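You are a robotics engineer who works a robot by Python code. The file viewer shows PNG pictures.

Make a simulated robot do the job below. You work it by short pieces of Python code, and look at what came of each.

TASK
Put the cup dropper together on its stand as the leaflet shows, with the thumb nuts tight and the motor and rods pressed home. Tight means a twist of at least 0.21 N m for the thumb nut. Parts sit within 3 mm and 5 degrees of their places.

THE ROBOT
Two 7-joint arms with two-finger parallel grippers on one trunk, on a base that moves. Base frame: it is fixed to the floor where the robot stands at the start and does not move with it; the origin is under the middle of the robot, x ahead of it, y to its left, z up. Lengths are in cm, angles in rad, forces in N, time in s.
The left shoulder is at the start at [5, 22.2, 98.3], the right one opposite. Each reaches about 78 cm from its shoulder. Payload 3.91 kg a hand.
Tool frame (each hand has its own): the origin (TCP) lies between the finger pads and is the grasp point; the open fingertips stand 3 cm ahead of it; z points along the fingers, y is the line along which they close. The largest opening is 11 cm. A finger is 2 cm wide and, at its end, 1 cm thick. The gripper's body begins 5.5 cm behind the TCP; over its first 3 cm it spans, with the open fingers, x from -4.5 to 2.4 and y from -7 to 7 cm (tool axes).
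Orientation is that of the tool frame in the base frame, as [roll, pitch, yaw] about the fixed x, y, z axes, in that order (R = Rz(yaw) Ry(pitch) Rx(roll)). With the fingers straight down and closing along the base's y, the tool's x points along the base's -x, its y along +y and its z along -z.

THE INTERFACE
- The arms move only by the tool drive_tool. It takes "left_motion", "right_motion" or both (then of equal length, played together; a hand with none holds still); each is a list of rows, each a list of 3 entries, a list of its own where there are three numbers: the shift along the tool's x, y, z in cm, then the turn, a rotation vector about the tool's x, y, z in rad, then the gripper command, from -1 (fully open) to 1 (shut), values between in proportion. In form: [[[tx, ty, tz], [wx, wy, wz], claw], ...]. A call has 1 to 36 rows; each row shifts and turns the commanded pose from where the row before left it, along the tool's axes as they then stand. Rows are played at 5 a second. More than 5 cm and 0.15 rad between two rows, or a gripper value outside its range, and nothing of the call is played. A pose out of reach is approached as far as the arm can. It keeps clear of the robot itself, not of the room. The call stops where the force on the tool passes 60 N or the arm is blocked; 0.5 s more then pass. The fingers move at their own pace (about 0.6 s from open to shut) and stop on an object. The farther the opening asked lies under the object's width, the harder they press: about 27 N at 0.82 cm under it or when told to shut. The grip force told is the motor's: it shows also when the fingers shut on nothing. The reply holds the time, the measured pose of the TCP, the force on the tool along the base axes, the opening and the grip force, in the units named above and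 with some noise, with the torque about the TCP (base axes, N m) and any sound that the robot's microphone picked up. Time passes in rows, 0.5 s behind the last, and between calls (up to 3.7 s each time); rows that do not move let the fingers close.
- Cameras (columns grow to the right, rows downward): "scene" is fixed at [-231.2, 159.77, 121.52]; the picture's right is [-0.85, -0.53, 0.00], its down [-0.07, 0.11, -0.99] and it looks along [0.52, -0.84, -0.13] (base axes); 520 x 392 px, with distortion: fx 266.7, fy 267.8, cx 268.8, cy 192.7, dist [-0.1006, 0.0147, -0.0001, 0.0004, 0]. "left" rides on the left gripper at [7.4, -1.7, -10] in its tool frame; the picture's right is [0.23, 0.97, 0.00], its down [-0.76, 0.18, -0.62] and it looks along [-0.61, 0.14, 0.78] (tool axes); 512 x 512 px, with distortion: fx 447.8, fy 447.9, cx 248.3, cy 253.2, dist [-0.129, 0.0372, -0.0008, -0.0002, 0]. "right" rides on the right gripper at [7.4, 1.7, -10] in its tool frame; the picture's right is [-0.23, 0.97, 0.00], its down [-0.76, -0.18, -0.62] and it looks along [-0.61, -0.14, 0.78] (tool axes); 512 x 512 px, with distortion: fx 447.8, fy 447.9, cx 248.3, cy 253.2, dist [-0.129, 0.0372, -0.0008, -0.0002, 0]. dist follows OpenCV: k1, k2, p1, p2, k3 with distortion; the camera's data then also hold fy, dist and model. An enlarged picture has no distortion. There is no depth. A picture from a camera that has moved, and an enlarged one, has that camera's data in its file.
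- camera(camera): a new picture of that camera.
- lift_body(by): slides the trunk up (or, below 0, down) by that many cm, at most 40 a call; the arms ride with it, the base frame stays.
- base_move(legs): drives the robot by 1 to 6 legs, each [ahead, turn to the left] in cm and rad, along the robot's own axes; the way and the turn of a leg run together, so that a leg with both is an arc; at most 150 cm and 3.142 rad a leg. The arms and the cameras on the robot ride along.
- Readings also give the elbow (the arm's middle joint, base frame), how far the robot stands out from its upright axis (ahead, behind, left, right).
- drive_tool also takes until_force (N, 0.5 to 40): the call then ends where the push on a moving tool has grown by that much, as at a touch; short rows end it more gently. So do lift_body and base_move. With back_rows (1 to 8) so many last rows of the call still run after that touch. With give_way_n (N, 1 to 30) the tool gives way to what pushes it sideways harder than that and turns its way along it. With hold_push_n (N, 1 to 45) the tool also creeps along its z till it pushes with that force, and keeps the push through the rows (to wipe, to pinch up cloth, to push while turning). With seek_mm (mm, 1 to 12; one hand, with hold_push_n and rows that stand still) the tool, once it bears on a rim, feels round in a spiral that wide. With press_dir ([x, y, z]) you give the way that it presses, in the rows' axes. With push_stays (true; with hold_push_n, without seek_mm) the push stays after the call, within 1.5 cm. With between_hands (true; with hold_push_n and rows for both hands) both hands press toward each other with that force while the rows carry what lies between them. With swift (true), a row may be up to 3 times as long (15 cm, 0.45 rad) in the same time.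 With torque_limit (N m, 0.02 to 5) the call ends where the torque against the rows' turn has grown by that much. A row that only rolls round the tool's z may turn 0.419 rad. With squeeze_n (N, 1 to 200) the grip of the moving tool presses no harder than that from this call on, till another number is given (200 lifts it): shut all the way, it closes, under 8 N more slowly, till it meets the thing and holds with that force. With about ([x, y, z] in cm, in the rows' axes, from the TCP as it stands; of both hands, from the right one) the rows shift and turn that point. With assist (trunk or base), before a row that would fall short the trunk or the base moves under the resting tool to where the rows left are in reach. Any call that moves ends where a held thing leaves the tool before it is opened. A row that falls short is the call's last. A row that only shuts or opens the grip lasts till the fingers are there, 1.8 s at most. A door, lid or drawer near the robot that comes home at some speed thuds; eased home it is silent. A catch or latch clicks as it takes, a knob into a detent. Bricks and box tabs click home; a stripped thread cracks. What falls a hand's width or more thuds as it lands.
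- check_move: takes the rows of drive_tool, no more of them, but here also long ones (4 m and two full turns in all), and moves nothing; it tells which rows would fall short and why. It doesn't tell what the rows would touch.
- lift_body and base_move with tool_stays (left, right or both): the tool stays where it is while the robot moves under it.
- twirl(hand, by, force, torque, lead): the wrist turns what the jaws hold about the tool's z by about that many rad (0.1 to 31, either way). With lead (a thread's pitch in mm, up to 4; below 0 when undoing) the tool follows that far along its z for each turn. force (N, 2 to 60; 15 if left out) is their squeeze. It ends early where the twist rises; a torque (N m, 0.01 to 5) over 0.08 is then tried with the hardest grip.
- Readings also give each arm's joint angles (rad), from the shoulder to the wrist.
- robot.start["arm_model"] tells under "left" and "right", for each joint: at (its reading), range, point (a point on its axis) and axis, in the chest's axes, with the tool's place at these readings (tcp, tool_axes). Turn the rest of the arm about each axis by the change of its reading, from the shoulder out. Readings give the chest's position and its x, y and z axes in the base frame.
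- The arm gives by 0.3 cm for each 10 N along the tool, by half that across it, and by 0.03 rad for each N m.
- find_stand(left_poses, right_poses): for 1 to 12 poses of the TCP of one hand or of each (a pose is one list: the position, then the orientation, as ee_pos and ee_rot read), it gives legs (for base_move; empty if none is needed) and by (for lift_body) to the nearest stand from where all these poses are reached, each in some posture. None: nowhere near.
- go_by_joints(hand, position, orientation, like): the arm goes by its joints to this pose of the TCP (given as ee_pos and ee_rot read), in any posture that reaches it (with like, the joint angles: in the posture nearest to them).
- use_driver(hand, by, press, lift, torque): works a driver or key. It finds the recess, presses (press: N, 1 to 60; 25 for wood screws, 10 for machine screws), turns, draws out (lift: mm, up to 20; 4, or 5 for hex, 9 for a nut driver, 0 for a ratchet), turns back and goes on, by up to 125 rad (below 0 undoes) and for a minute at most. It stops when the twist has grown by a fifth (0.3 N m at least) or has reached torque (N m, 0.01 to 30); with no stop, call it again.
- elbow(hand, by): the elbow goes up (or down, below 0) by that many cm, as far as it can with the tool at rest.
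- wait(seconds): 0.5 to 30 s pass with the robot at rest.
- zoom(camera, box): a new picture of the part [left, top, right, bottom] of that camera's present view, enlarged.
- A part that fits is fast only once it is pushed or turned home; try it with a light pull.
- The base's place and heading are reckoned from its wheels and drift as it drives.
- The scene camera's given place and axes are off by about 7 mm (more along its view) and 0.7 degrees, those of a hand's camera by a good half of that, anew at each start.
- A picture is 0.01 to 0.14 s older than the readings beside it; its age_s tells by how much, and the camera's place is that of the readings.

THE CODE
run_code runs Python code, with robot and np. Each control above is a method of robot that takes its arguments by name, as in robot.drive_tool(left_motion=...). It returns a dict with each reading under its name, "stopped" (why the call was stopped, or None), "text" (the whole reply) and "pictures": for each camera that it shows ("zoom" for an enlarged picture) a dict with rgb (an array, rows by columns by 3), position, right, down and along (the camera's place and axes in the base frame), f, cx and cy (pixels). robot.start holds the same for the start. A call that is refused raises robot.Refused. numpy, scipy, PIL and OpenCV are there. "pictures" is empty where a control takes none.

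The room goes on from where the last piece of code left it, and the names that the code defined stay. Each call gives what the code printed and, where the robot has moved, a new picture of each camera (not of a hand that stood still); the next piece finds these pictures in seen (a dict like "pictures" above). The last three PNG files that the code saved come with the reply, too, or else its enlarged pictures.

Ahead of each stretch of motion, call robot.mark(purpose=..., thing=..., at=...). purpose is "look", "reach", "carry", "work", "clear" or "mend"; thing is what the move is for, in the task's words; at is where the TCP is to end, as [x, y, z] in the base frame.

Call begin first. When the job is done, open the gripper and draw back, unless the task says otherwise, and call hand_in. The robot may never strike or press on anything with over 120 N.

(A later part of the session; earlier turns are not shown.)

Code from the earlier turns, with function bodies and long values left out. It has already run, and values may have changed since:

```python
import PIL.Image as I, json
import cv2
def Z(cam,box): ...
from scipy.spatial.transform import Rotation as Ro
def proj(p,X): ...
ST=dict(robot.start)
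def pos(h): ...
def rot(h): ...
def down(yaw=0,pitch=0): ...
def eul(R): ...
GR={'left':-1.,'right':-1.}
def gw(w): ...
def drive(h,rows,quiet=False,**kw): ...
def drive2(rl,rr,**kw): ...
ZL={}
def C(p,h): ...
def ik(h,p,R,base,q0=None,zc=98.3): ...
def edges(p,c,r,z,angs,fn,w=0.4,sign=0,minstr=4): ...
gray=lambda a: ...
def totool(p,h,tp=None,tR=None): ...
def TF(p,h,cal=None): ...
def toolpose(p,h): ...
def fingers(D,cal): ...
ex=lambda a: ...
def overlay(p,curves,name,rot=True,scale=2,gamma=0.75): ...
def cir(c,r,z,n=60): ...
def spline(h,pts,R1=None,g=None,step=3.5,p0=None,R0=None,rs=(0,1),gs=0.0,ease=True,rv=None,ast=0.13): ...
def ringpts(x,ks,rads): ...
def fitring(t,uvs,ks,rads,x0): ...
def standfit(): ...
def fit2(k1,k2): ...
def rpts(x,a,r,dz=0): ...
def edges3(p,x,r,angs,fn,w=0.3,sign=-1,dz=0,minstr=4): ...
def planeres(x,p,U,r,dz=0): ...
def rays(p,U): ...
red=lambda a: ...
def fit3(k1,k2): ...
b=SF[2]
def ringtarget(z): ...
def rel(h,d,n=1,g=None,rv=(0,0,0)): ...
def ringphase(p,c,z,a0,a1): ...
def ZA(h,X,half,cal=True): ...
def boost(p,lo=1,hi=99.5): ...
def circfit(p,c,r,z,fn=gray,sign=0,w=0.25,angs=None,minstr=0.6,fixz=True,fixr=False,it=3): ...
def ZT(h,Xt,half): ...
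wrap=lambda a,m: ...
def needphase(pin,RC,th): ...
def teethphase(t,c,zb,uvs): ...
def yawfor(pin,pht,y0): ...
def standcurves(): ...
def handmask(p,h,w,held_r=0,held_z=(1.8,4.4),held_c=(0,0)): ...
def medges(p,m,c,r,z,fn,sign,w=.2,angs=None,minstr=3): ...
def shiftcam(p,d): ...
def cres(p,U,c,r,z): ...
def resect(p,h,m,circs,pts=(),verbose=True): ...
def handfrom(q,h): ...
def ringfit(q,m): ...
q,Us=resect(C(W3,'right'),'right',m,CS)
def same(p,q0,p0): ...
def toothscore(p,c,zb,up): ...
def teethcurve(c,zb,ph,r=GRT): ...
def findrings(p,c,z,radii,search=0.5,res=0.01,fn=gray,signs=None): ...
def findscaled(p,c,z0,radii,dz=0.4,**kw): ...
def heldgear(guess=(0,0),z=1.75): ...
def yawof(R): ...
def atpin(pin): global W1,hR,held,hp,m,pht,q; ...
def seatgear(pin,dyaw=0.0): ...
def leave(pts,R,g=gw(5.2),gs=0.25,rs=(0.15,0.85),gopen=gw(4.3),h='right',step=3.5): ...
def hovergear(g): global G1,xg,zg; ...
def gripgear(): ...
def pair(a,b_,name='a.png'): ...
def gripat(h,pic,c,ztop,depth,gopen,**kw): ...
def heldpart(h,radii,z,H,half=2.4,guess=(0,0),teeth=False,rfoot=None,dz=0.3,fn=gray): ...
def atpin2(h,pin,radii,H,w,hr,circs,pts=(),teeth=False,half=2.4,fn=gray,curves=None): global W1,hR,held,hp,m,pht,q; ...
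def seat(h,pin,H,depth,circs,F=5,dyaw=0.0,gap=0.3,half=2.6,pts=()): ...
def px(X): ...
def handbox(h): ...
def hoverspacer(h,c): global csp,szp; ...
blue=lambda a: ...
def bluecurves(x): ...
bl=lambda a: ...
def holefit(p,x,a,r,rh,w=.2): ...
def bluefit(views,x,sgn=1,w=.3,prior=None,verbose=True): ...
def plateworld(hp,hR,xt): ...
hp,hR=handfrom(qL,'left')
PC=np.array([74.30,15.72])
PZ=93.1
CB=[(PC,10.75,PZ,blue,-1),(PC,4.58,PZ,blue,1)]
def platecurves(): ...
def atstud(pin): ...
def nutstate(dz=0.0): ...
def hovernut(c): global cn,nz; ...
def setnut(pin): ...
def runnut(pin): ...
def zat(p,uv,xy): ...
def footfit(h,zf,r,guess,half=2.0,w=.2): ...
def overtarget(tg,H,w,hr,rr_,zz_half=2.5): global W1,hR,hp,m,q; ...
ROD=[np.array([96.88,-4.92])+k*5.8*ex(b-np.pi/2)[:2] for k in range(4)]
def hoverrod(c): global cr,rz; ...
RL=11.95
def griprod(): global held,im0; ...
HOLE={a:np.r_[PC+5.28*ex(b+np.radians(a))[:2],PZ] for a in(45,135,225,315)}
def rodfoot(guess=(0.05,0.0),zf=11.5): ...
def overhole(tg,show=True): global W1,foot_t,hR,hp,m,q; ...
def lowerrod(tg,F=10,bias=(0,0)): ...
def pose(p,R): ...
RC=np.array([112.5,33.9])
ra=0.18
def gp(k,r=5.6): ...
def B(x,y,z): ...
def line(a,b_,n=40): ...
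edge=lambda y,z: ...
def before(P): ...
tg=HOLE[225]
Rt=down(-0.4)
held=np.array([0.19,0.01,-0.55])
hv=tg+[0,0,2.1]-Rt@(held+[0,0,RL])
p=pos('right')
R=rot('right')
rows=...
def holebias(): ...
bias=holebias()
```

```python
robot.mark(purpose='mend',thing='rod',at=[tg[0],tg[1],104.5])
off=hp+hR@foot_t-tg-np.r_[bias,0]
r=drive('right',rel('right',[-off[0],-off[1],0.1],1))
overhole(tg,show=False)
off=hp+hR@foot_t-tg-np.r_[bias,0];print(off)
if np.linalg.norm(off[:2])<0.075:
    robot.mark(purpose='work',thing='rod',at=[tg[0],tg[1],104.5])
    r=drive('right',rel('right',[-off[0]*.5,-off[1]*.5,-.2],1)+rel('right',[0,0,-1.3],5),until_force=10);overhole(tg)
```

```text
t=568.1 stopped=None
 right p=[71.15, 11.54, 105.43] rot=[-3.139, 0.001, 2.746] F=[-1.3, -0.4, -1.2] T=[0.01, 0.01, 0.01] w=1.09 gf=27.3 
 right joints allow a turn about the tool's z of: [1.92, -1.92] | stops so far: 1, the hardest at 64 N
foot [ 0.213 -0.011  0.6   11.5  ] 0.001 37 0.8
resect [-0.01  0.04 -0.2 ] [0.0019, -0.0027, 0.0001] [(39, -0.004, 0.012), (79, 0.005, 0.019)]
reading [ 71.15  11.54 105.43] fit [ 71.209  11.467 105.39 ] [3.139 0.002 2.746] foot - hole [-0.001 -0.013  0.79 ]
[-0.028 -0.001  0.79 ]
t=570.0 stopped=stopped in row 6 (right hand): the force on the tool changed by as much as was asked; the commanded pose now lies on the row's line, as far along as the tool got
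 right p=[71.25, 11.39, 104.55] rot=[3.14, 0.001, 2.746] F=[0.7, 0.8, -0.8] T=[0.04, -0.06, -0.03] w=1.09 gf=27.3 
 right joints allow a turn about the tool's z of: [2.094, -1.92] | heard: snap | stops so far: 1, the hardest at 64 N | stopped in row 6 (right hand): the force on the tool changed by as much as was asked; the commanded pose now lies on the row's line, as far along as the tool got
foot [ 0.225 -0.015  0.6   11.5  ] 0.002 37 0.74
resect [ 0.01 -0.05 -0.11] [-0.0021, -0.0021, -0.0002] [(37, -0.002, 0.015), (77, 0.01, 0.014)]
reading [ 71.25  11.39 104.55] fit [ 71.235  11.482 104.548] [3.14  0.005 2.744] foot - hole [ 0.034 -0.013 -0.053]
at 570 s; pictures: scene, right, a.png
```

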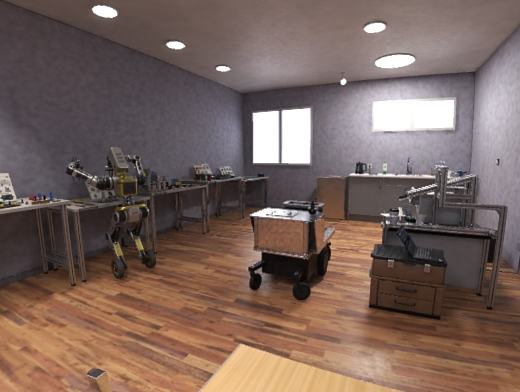

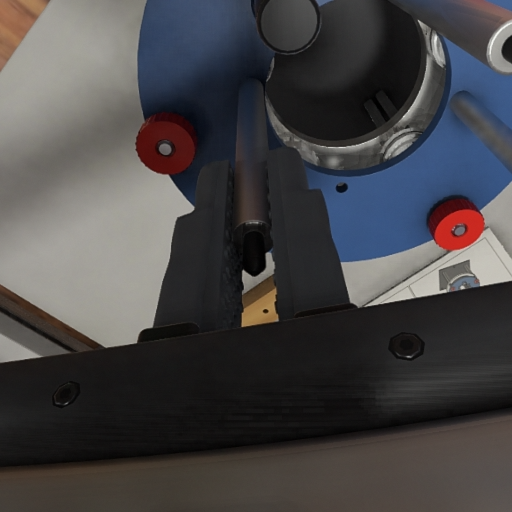

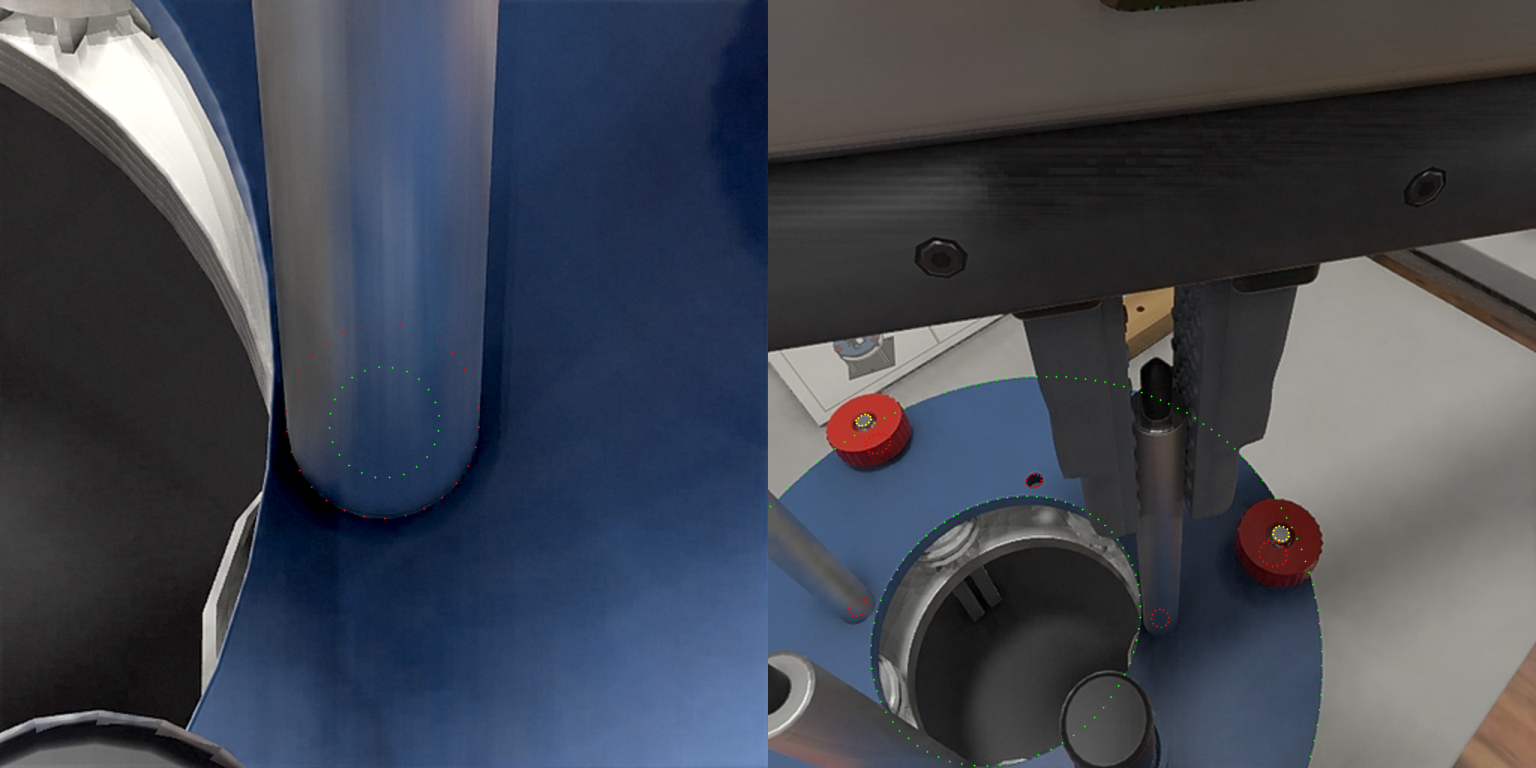

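```python
c3=ROD[3]+[.08,.06]
robot.mark(purpose='reach',thing='rod',at=[c3[0],c3[1],90.05])
p=pos('right')
r=leave([p+[0,0,3.5],p+[1.0,-1.0,6.5],[81,0,109.5],[94,-17,101.5],np.r_[c3,96]],down(-0.5),g=gw(3.4),gopen=gw(3.4))
hoverrod(c3)
```

```text
t=574.4 stopped=None
 right p=[98.96, -22.2, 96.13] rot=[-3.137, -0.003, 2.638] F=[0.1, 0.4, 0.0] T=[0.03, -0.02, 0.01] w=3.38 gf=0.1 
 right joints allow a turn about the tool's z of: [5.585, -0.524] | stops so far: 1, the hardest at 64 N
rod [ 99.015 -22.303] 0.551 [ 98.921 -22.315  96.194]
at 574 s; pictures: scene, right, a.png
```

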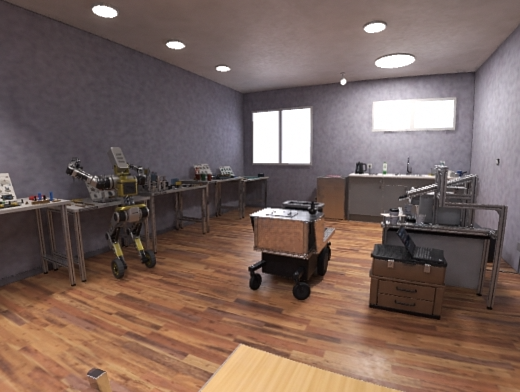

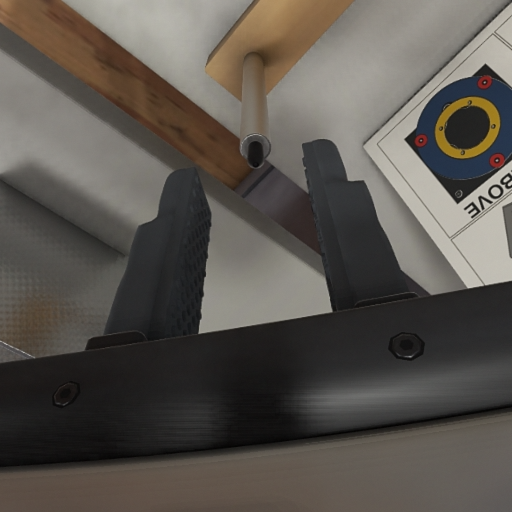

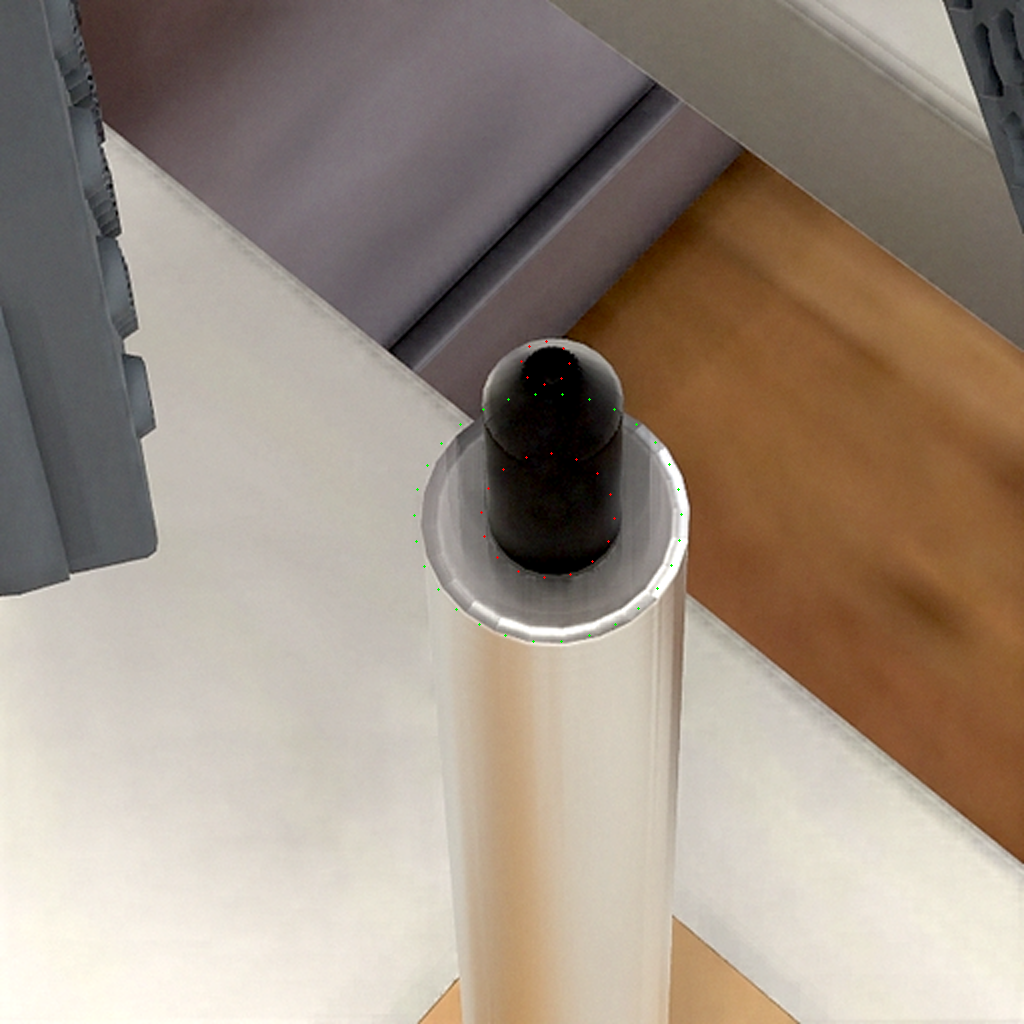

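```python
griprod()
ft=rodfoot()[0];assert abs(ft[0])<.4
tg=HOLE[315];Rt=down(-0.4);held=np.array([ft[0],ft[1],-0.5])
hv=tg+[0,0,2.0]-Rt@(held+[0,0,RL])
robot.mark(purpose='carry',thing='rod',at=[tg[0],tg[1],104.55])
p=pos('right');R=rot('right')
rows=rel('right',[0,0,2.5],2)+spline('right',[p+[-0.7,0.8,7],[94.5,-15,103.5],[88,-4,109.2],[81.5,7,109.8],hv+[0.4,-0.6,2.0],hv],Rt,p0=p+[0,0,2.5],R0=R,rs=(0.1,0.8))
r=drive('right',rows)
overhole(tg);bias=holebias()
```

```text
t=576.1 stopped=None
 right p=[99.14, -22.16, 90.02] rot=[-3.137, -0.003, 2.638] F=[-0.5, -0.6, -0.4] T=[-0.02, 0.05, -0.03] w=1.08 gf=26.7 
 right joints allow a turn about the tool's z of: [5.411, -0.524] | stops so far: 1, the hardest at 64 N
held [ 0.04 -0.08 -0.5 ] 0.336
foot [-0.034 -0.058  0.6   11.5  ] 0.003 37 0.67
t=580.1 stopped=None
 right p=[77.98, 12.58, 106.42] rot=[-3.14, 0.005, 2.738] F=[0.5, -0.4, -0.3] T=[-0.02, -0.01, -0.01] w=1.08 gf=26.7 
 right joints allow a turn about the tool's z of: [5.061, -1.571] | stops so far: 1, the hardest at 64 N
foot [-0.027 -0.023  0.6   11.5  ] 0.002 37 0.77
resect [ 1.14 -0.29 -0.06] [0.0058, 0.0318, 0.0] [(42, 0.003, 0.025), (79, -0.013, 0.03)]
reading [ 77.98  12.58 106.42] fit [ 78.763  12.412 106.159] [-3.133 -0.029  2.738] foot - hole [-0.019 -0.044  1.564]
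hole [78.319 12.474  0.34  93.1  ] 0.013 33 [-0.137  0.01 ]
at 580 s; pictures: scene, right, a.png
```

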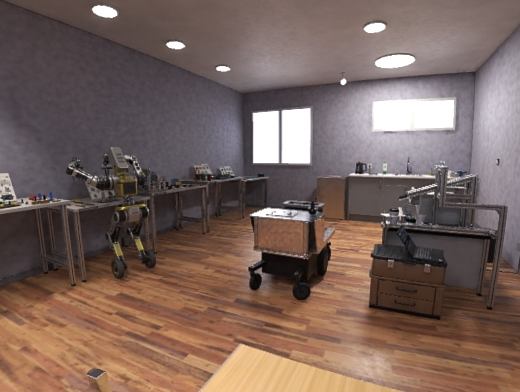

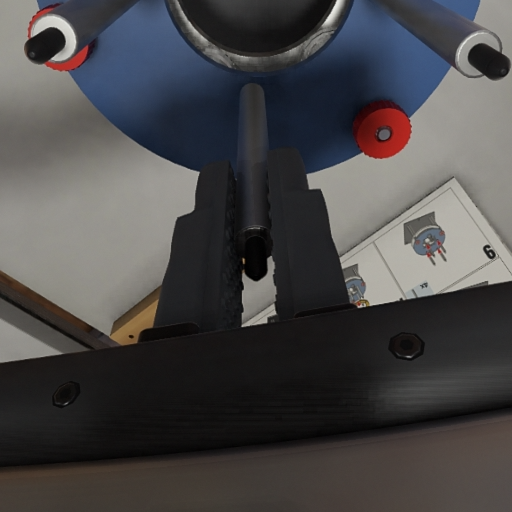

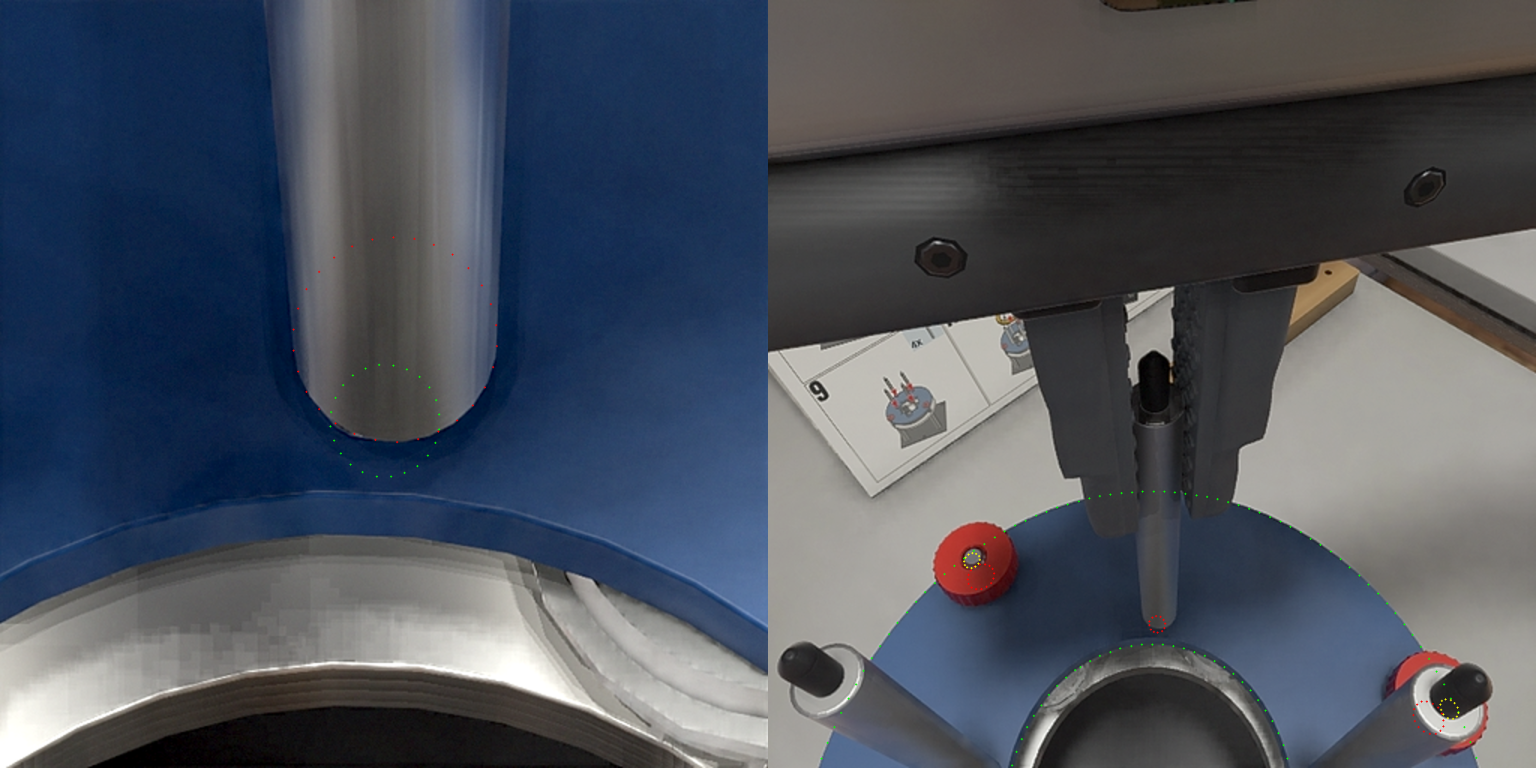

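```python
W1=Z('right',[0,0,512,512]);m=handmask(W1,'right',1.15,.7,(-2,RL));w0=C(W1,'right')
print(handfrom(w0,'right')[0],pos('right'))
za=same(ZA('right',np.r_[HOLE[45][:2],105.4],1.8),w0,None);zb=same(ZA('right',np.r_[HOLE[225][:2],105.4],1.8),w0,None)
ims=[]
for zz,a in ((za,45),(zb,225)):
    c,s=findrings(zz,HOLE[a][:2],105.05,[0.57],search=.6);print(a,c-HOLE[a][:2],s)
    ims.append(overlay(boost(zz),[(cir(c,.6,105.05,30),(0,255,0)),(cir(c,.1,106.5,8),(255,0,0))],None,gamma=1))
pair(*ims)
```

```text
[ 77.951  12.638 106.434] [ 77.98  12.58 106.42]
45 [0.01 0.04] 0.477
225 [-0.1  0. ] 0.517
at 580 s; pictures: a.png
```

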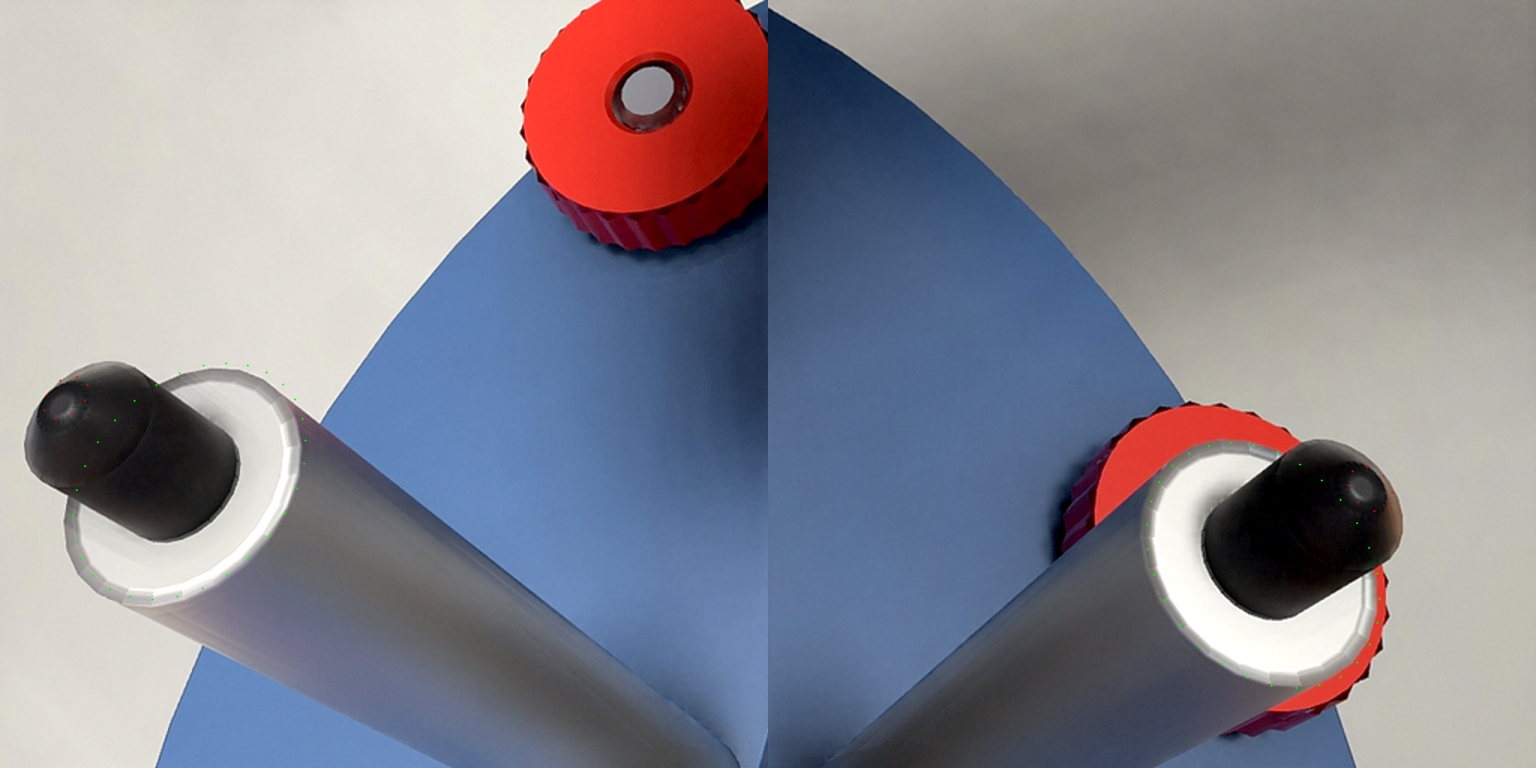

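```python
def over4(show=True):
    global hp,hR,q,foot_t
    foot_t,t=rodfoot()
    W1=Z('right',[0,0,512,512]);m=handmask(W1,'right',1.15,.7,(-2,RL));w0=C(W1,'right')
    pts=[]
    for a in (45,225):
        zz=same(ZA('right',np.r_[HOLE[a][:2],105.4],1.8),w0,None)
        c,s=findrings(zz,HOLE[a][:2],105.05,[0.6],search=.4)
        pts.append((np.r_[HOLE[a][:2],105.05],proj(w0,np.r_[c,105.05])[0]))
    q,Us=resect(w0,'right',m,CB[:1],pts=pts);hp,hR=handfrom(q,'right')
    zz=same(ZT('right',hR.T@(tg-hp)-[0,0,.8],2.2),q,None)
    an=np.radians(315)+b+np.radians(np.arange(-22,23,2.))
    U=edges(zz,PC,4.58,PZ,an,lambda x:x[...,2],.13,0,.1);e=cres(zz,U,PC,4.58,PZ);print('bore edge',len(U),np.median(e).round(3),e.std().round(3))
    print('reading',pos('right'),'fit',hp,np.round(eul(hR),4),'foot - hole',hp+hR@foot_t-tg)
    if show: pair(overlay(boost(zz),[(cir(tg,.34,PZ,24),(0,255,0)),(cir(PC,4.58,PZ,240),(0,255,0)),(hp+cir(foot_t,.6,foot_t[2],30)@hR.T,(255,0,0))],None,gamma=1),overlay(q,platecurves(),None))
    return np.median(e)
e=over4()
```

```text
foot [-0.027 -0.023  0.6   11.5  ] 0.003 37 0.78
resect [ 0.09 -0.03 -0.12] [-0.0026, -0.0034, 0.0012] [(42, -0.003, 0.013)]
bore edge 23 0.091 0.017
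reading [ 77.98  12.58 106.42] fit [ 78.075  12.588 106.35 ] [-3.139  0.007  2.74 ] foot - hole [-0.302  0.036  1.751]
at 580 s; pictures: a.png
```

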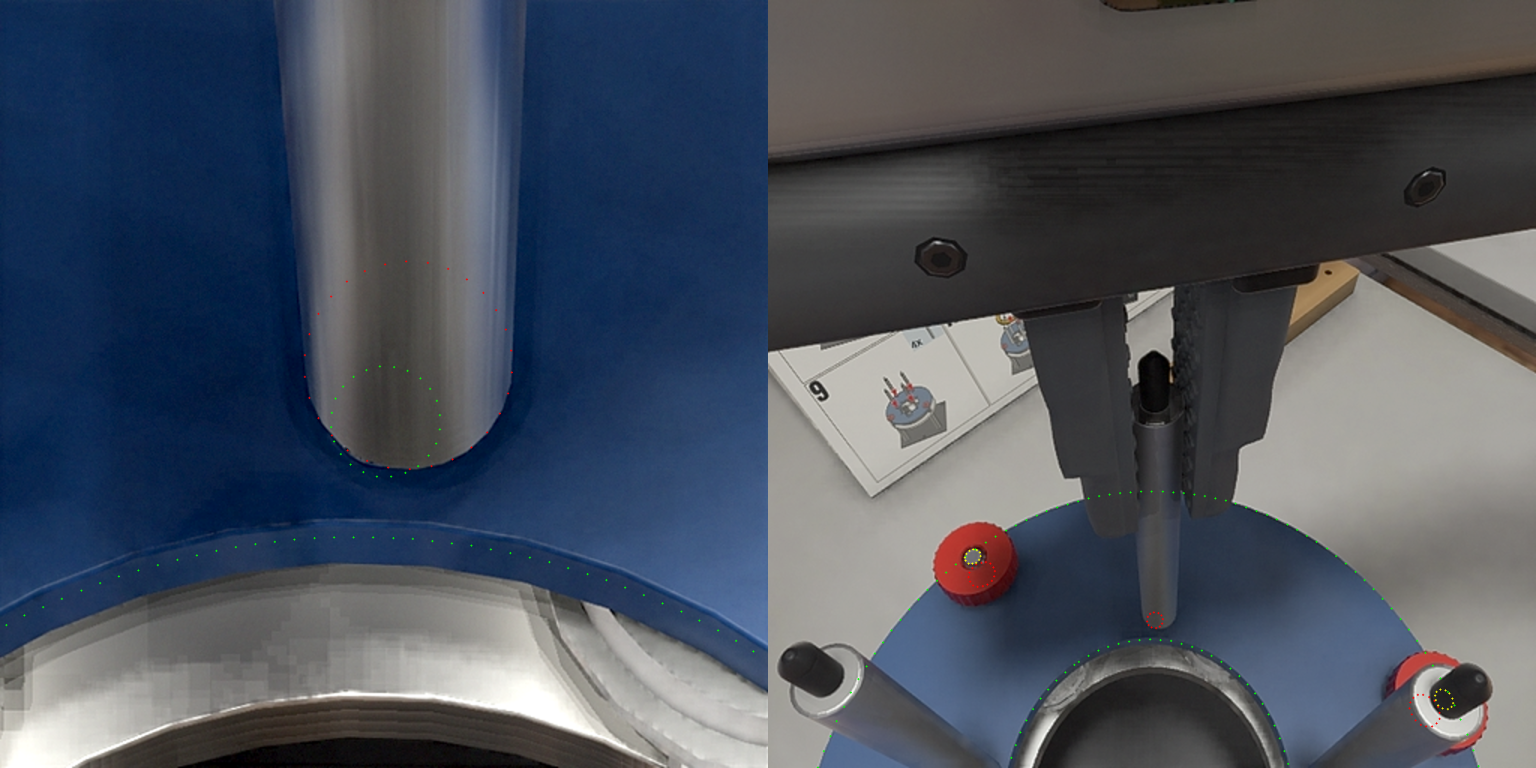

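```python
robot.mark(purpose='carry',thing='rod',at=[tg[0],tg[1],104.55])
r=drive('right',rel('right',[.37,-.09,-.3],1))
e=over4();bias=holebias()
```

```text
t=580.5 stopped=None
 right p=[78.53, 12.49, 106.01] rot=[-3.14, 0.007, 2.74] F=[-0.1, -0.6, -1.4] T=[0.01, 0.04, 0.01] w=1.08 gf=27.0 
 right joints allow a turn about the tool's z of: [5.061, -1.571] | stops so far: 1, the hardest at 64 N
foot [-0.029 -0.023  0.6   11.5  ] 0.002 37 0.74
resect [ 0.02 -0.04 -0.09] [-0.0016, -0.0026, 0.0008] [(40, -0.003, 0.017)]
bore edge 23 0.078 0.015
reading [ 78.53  12.49 106.01] fit [ 78.477  12.508 106.033] [-3.14   0.008  2.741] foot - hole [ 0.115 -0.043  1.434]
hole [78.517 12.446  0.34  93.1  ] 0.001 33 [ 0.061 -0.017]
at 581 s; pictures: scene, right, a.png
```

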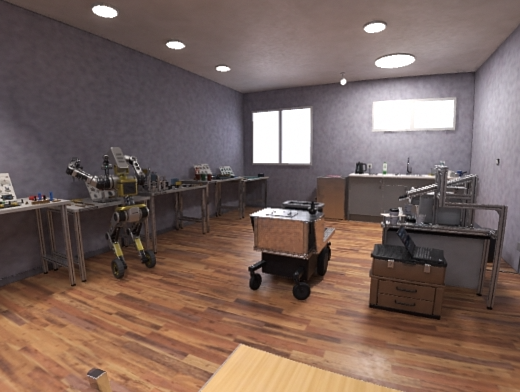

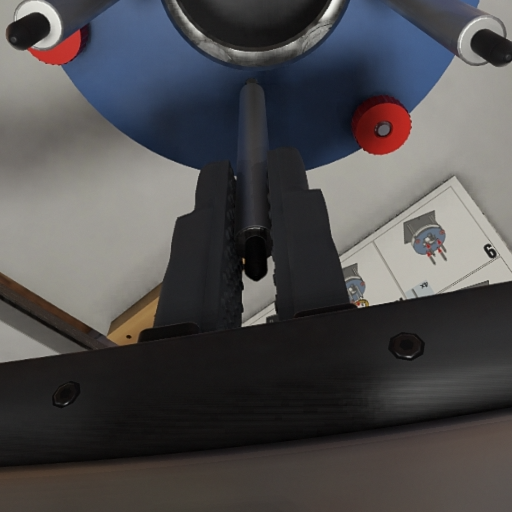

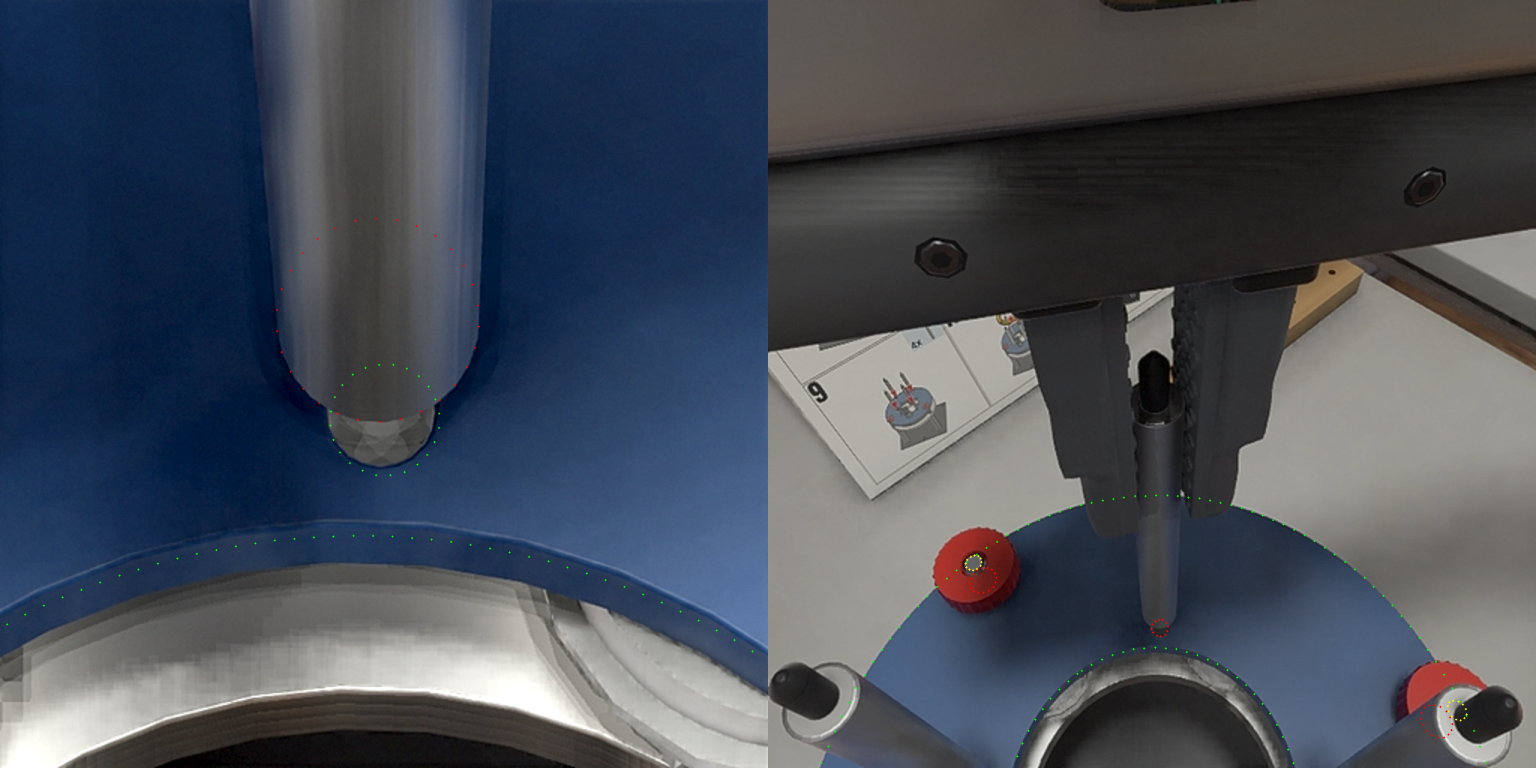

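```python
robot.mark(purpose='work',thing='rod',at=[tg[0],tg[1],104.55])
off=hp+hR@foot_t-tg-np.r_[bias,0];print(off)
r=drive('right',rel('right',[-off[0]*.8,-off[1]*.8,-.3],1)+rel('right',[0,0,-1.8],7),until_force=10)
e=over4()
```

```text
[ 0.055 -0.026  1.434]
t=582.8 stopped=stopped in row 8 (right hand): the force on the tool changed by as much as was asked; the commanded pose now lies on the row's line, as far along as the tool got
 right p=[78.37, 12.41, 104.48] rot=[3.142, 0.005, 2.74] F=[-0.3, 0.3, 0.4] T=[0.06, 0.04, 0.0] w=1.08 gf=27.9 
 right joints allow a turn about the tool's z of: [5.061, -1.745] | heard: snap | stops so far: 1, the hardest at 64 N | stopped in row 8 (right hand): the force on the tool changed by as much as was asked; the commanded pose now lies on the row's line, as far along as the tool got
foot [ 0.021 -0.015  0.6   11.5  ] 0.005 37 0.71
resect [ 0.08  0.12 -0.15] [-0.0016, -0.0041, 0.0015] [(40, -0.002, 0.016)]
bore edge 23 0.091 0.013
reading [ 78.37  12.41 104.48] fit [ 78.508  12.462 104.52 ] [-3.141  0.007  2.74 ] foot - hole [ 0.098 -0.043 -0.08 ]
at 583 s; pictures: scene, right, a.png
```

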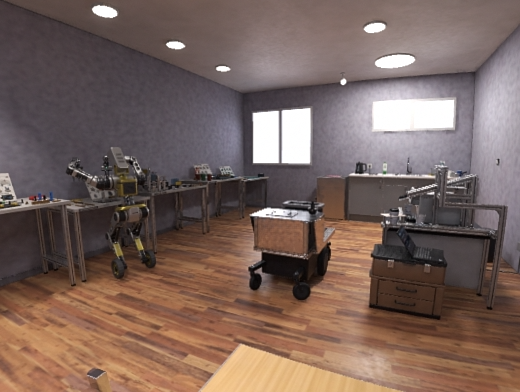

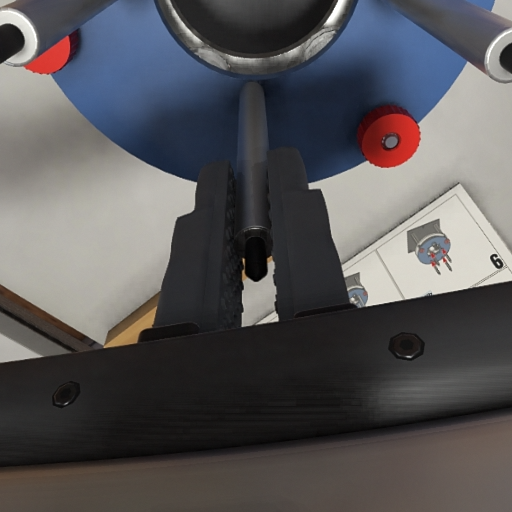

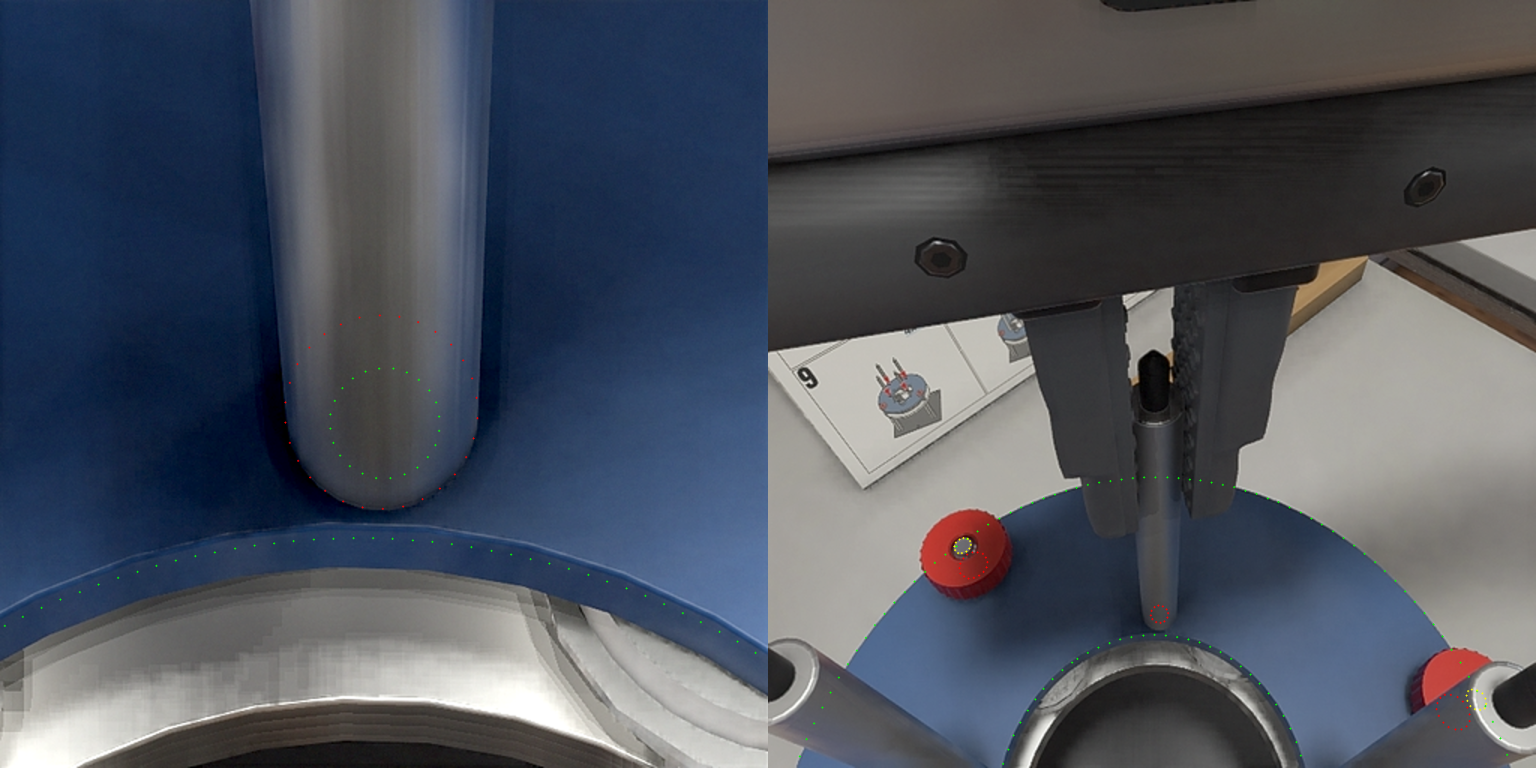

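```python
YZ=76.7
yz=ZA('left',np.r_[RC,YZ],8.5);yc=C(yz,'left')
yel=lambda x:(x[...,0]+x[...,1])/2-x[...,2]
hs=[RC+5.28*np.array([np.cos(ra+np.pi/4+k*np.pi/2),np.sin(ra+np.pi/4+k*np.pi/2)]) for k in range(4)]
i1=overlay(boost(yc),[(cir(RC,6.6,YZ,90),(255,0,0)),(cir(RC,4.6,YZ,90),(255,0,0))]+[(cir(h_,.36,YZ,12),(0,255,0)) for h_ in hs],None,gamma=1)
i2=np.ascontiguousarray(np.asarray(boost(Z('right',[300,190,500,390]))['rgb'])[::-1,::-1])
pair(i1,cv2.resize(i2.astype('uint8'),(1024,1024)))
I.fromarray(np.ascontiguousarray(np.asarray(ZL['R_lf']['rgb'])[::-1,::-1])).resize((1024,1024)).save('lf.png')
```

```text
at 583 s; pictures: a.png, lf.png
```

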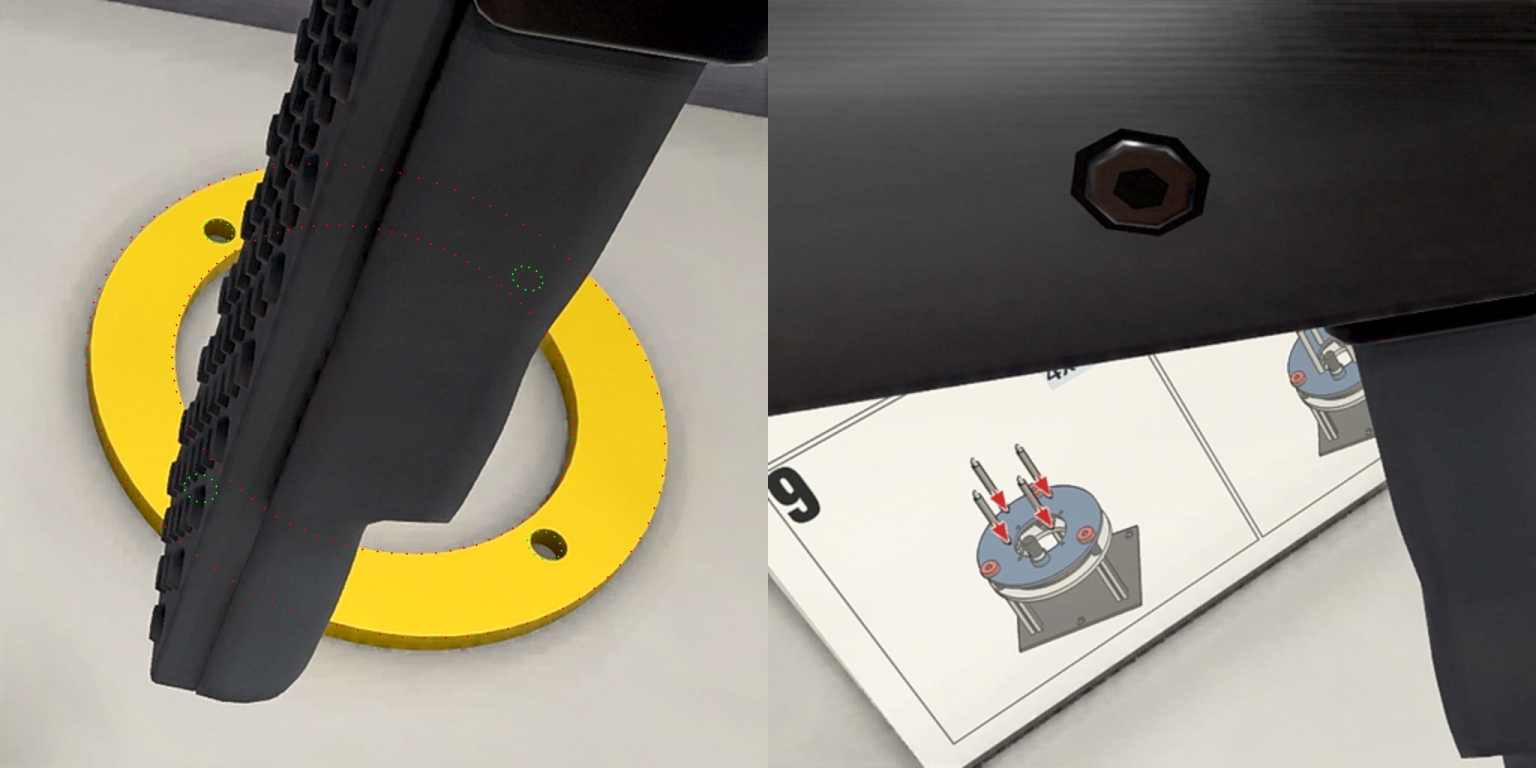

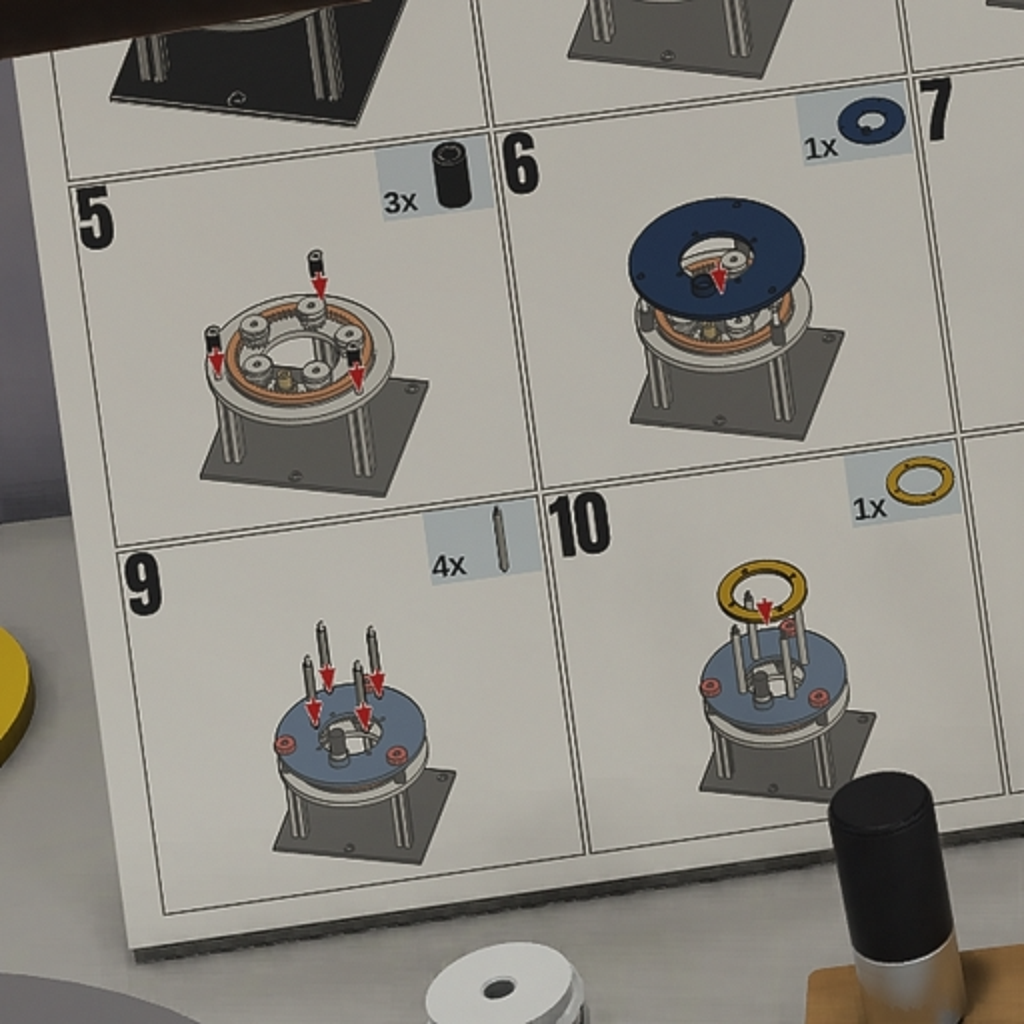

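```python
phi=np.pi+ra-0.26;yawL=phi-np.pi/2
G=RC+5.6*np.array([np.cos(phi),np.sin(phi)]);print(G,yawL)
pL=pos('left')
rowsL=spline('left',[[99,37.5,94],np.r_[G+[-1,.3],86],np.r_[G,82.8]],down(yawL),g=gw(4.2),rs=(0.0,0.85),gs=.2,step=2.6)
print(len(rowsL),robot.check_move(left_motion=rowsL+[[[0,0,3.7],[0,0,0],gw(4.2)]])['text'])
tR=TF(Z('right',[0,0,512,512]),'right')
base=ST['robot x, y, heading']
for P_,yw,ro in (([66,-8,115],.3,.6),([64,-8,116],.3,.7),([62,-7,116],.2,.7),([62,-6,117],.35,.55),([64,-6,117],.35,.6)):
    R_=Ro.from_rotvec([ro,0,0]).as_matrix()@down(yw)
    X=(np.vstack([cir(PC,6.6,105.6,4),[[*PC,105.6]]])-P_)@R_
    print(P_,yw,ro,proj(tR,X).round(0).tolist(),np.round(ik('right',P_,R_,base)[0],2))
```

```text
[106.918  34.348] 1.4907963267948965
14 every row is in reach
[66, -8, 115] 0.3 0.6 [[390.0, 237.0], [457.0, 158.0], [440.0, 95.0], [357.0, 193.0], [412.0, 174.0]] 0.0
[64, -8, 116] 0.3 0.7 [[351.0, 239.0], [408.0, 163.0], [388.0, 109.0], [319.0, 203.0], [367.0, 181.0]] 0.0
[62, -7, 116] 0.2 0.7 [[361.0, 250.0], [412.0, 170.0], [383.0, 123.0], [322.0, 221.0], [371.0, 193.0]] 0.0
[62, -6, 117] 0.35 0.55 [[351.0, 272.0], [418.0, 204.0], [395.0, 151.0], [315.0, 235.0], [371.0, 218.0]] 0.0
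[64, -6, 117] 0.35 0.6 [[345.0, 252.0], [410.0, 181.0], [389.0, 123.0], [309.0, 212.0], [364.0, 195.0]] 0.0
at 583 s; pictures: scene, 673_zoom.png
```

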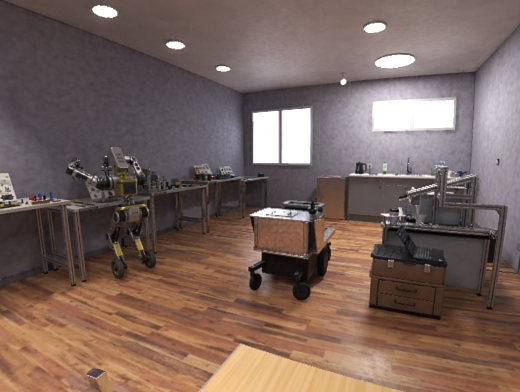

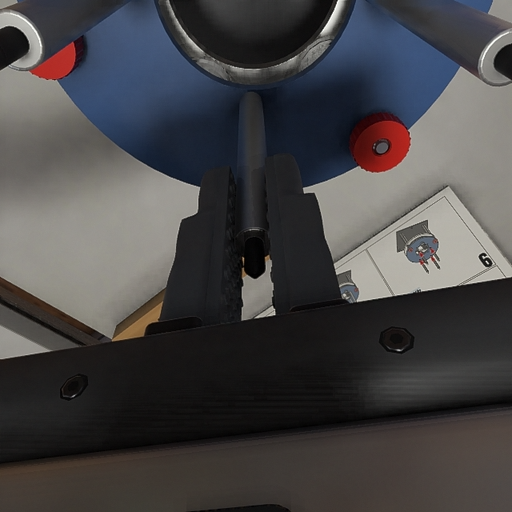

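```python
p=pos('right');g=gw(3.4)
Rr=Ro.from_rotvec([.55,0,0]).as_matrix()@down(.22)
rowsR=rel('right',[0,0,0],2,g=g);GR['right']=g
rowsR+=spline('right',[p+[0,0,3.5],p+[0,-1.2,6.6],[74.5,2,113.5],[66,-8,115]],Rr,rs=(0.3,1.0),g=g,step=2.7)
print(len(rowsR),len(rowsL),robot.check_move(right_motion=rowsR)['text'])
robot.mark(purpose='reach',thing='yellow ring',at=[G[0],G[1],79.2])
r=drive2(rowsL,rowsR)
W2=Z('left',[0,0,512,512]);w2=C(W2,'left')
overlay(w2,[(cir(RC,6.6,YZ,120),(255,0,0)),(cir(RC,4.6,YZ,120),(255,0,0))]+[(cir(h_,.36,YZ,12),(0,255,0)) for h_ in hs],'a.png')
```

```text
15 14 every row is in reach
t=586.3 stopped=None
 left p=[107.08, 34.45, 82.82] rot=[-3.141, 0.004, -1.651] F=[-0.5, -0.4, 0.0] T=[-0.02, 0.0, -0.03] w=4.2 gf=0.0
 right p=[66.31, -7.96, 114.86] rot=[2.6, 0.118, -2.95] F=[0.0, -0.4, 1.2] T=[-0.01, 0.02, -0.01] w=3.41 gf=0.1 
 left joints allow a turn about the tool's z of: [1.571, -4.363] | right joints allow a turn about the tool's z of: [5.411, -1.222] | stops so far: 1, the hardest at 64 N
at 586 s; pictures: scene, right, left, a.png
```

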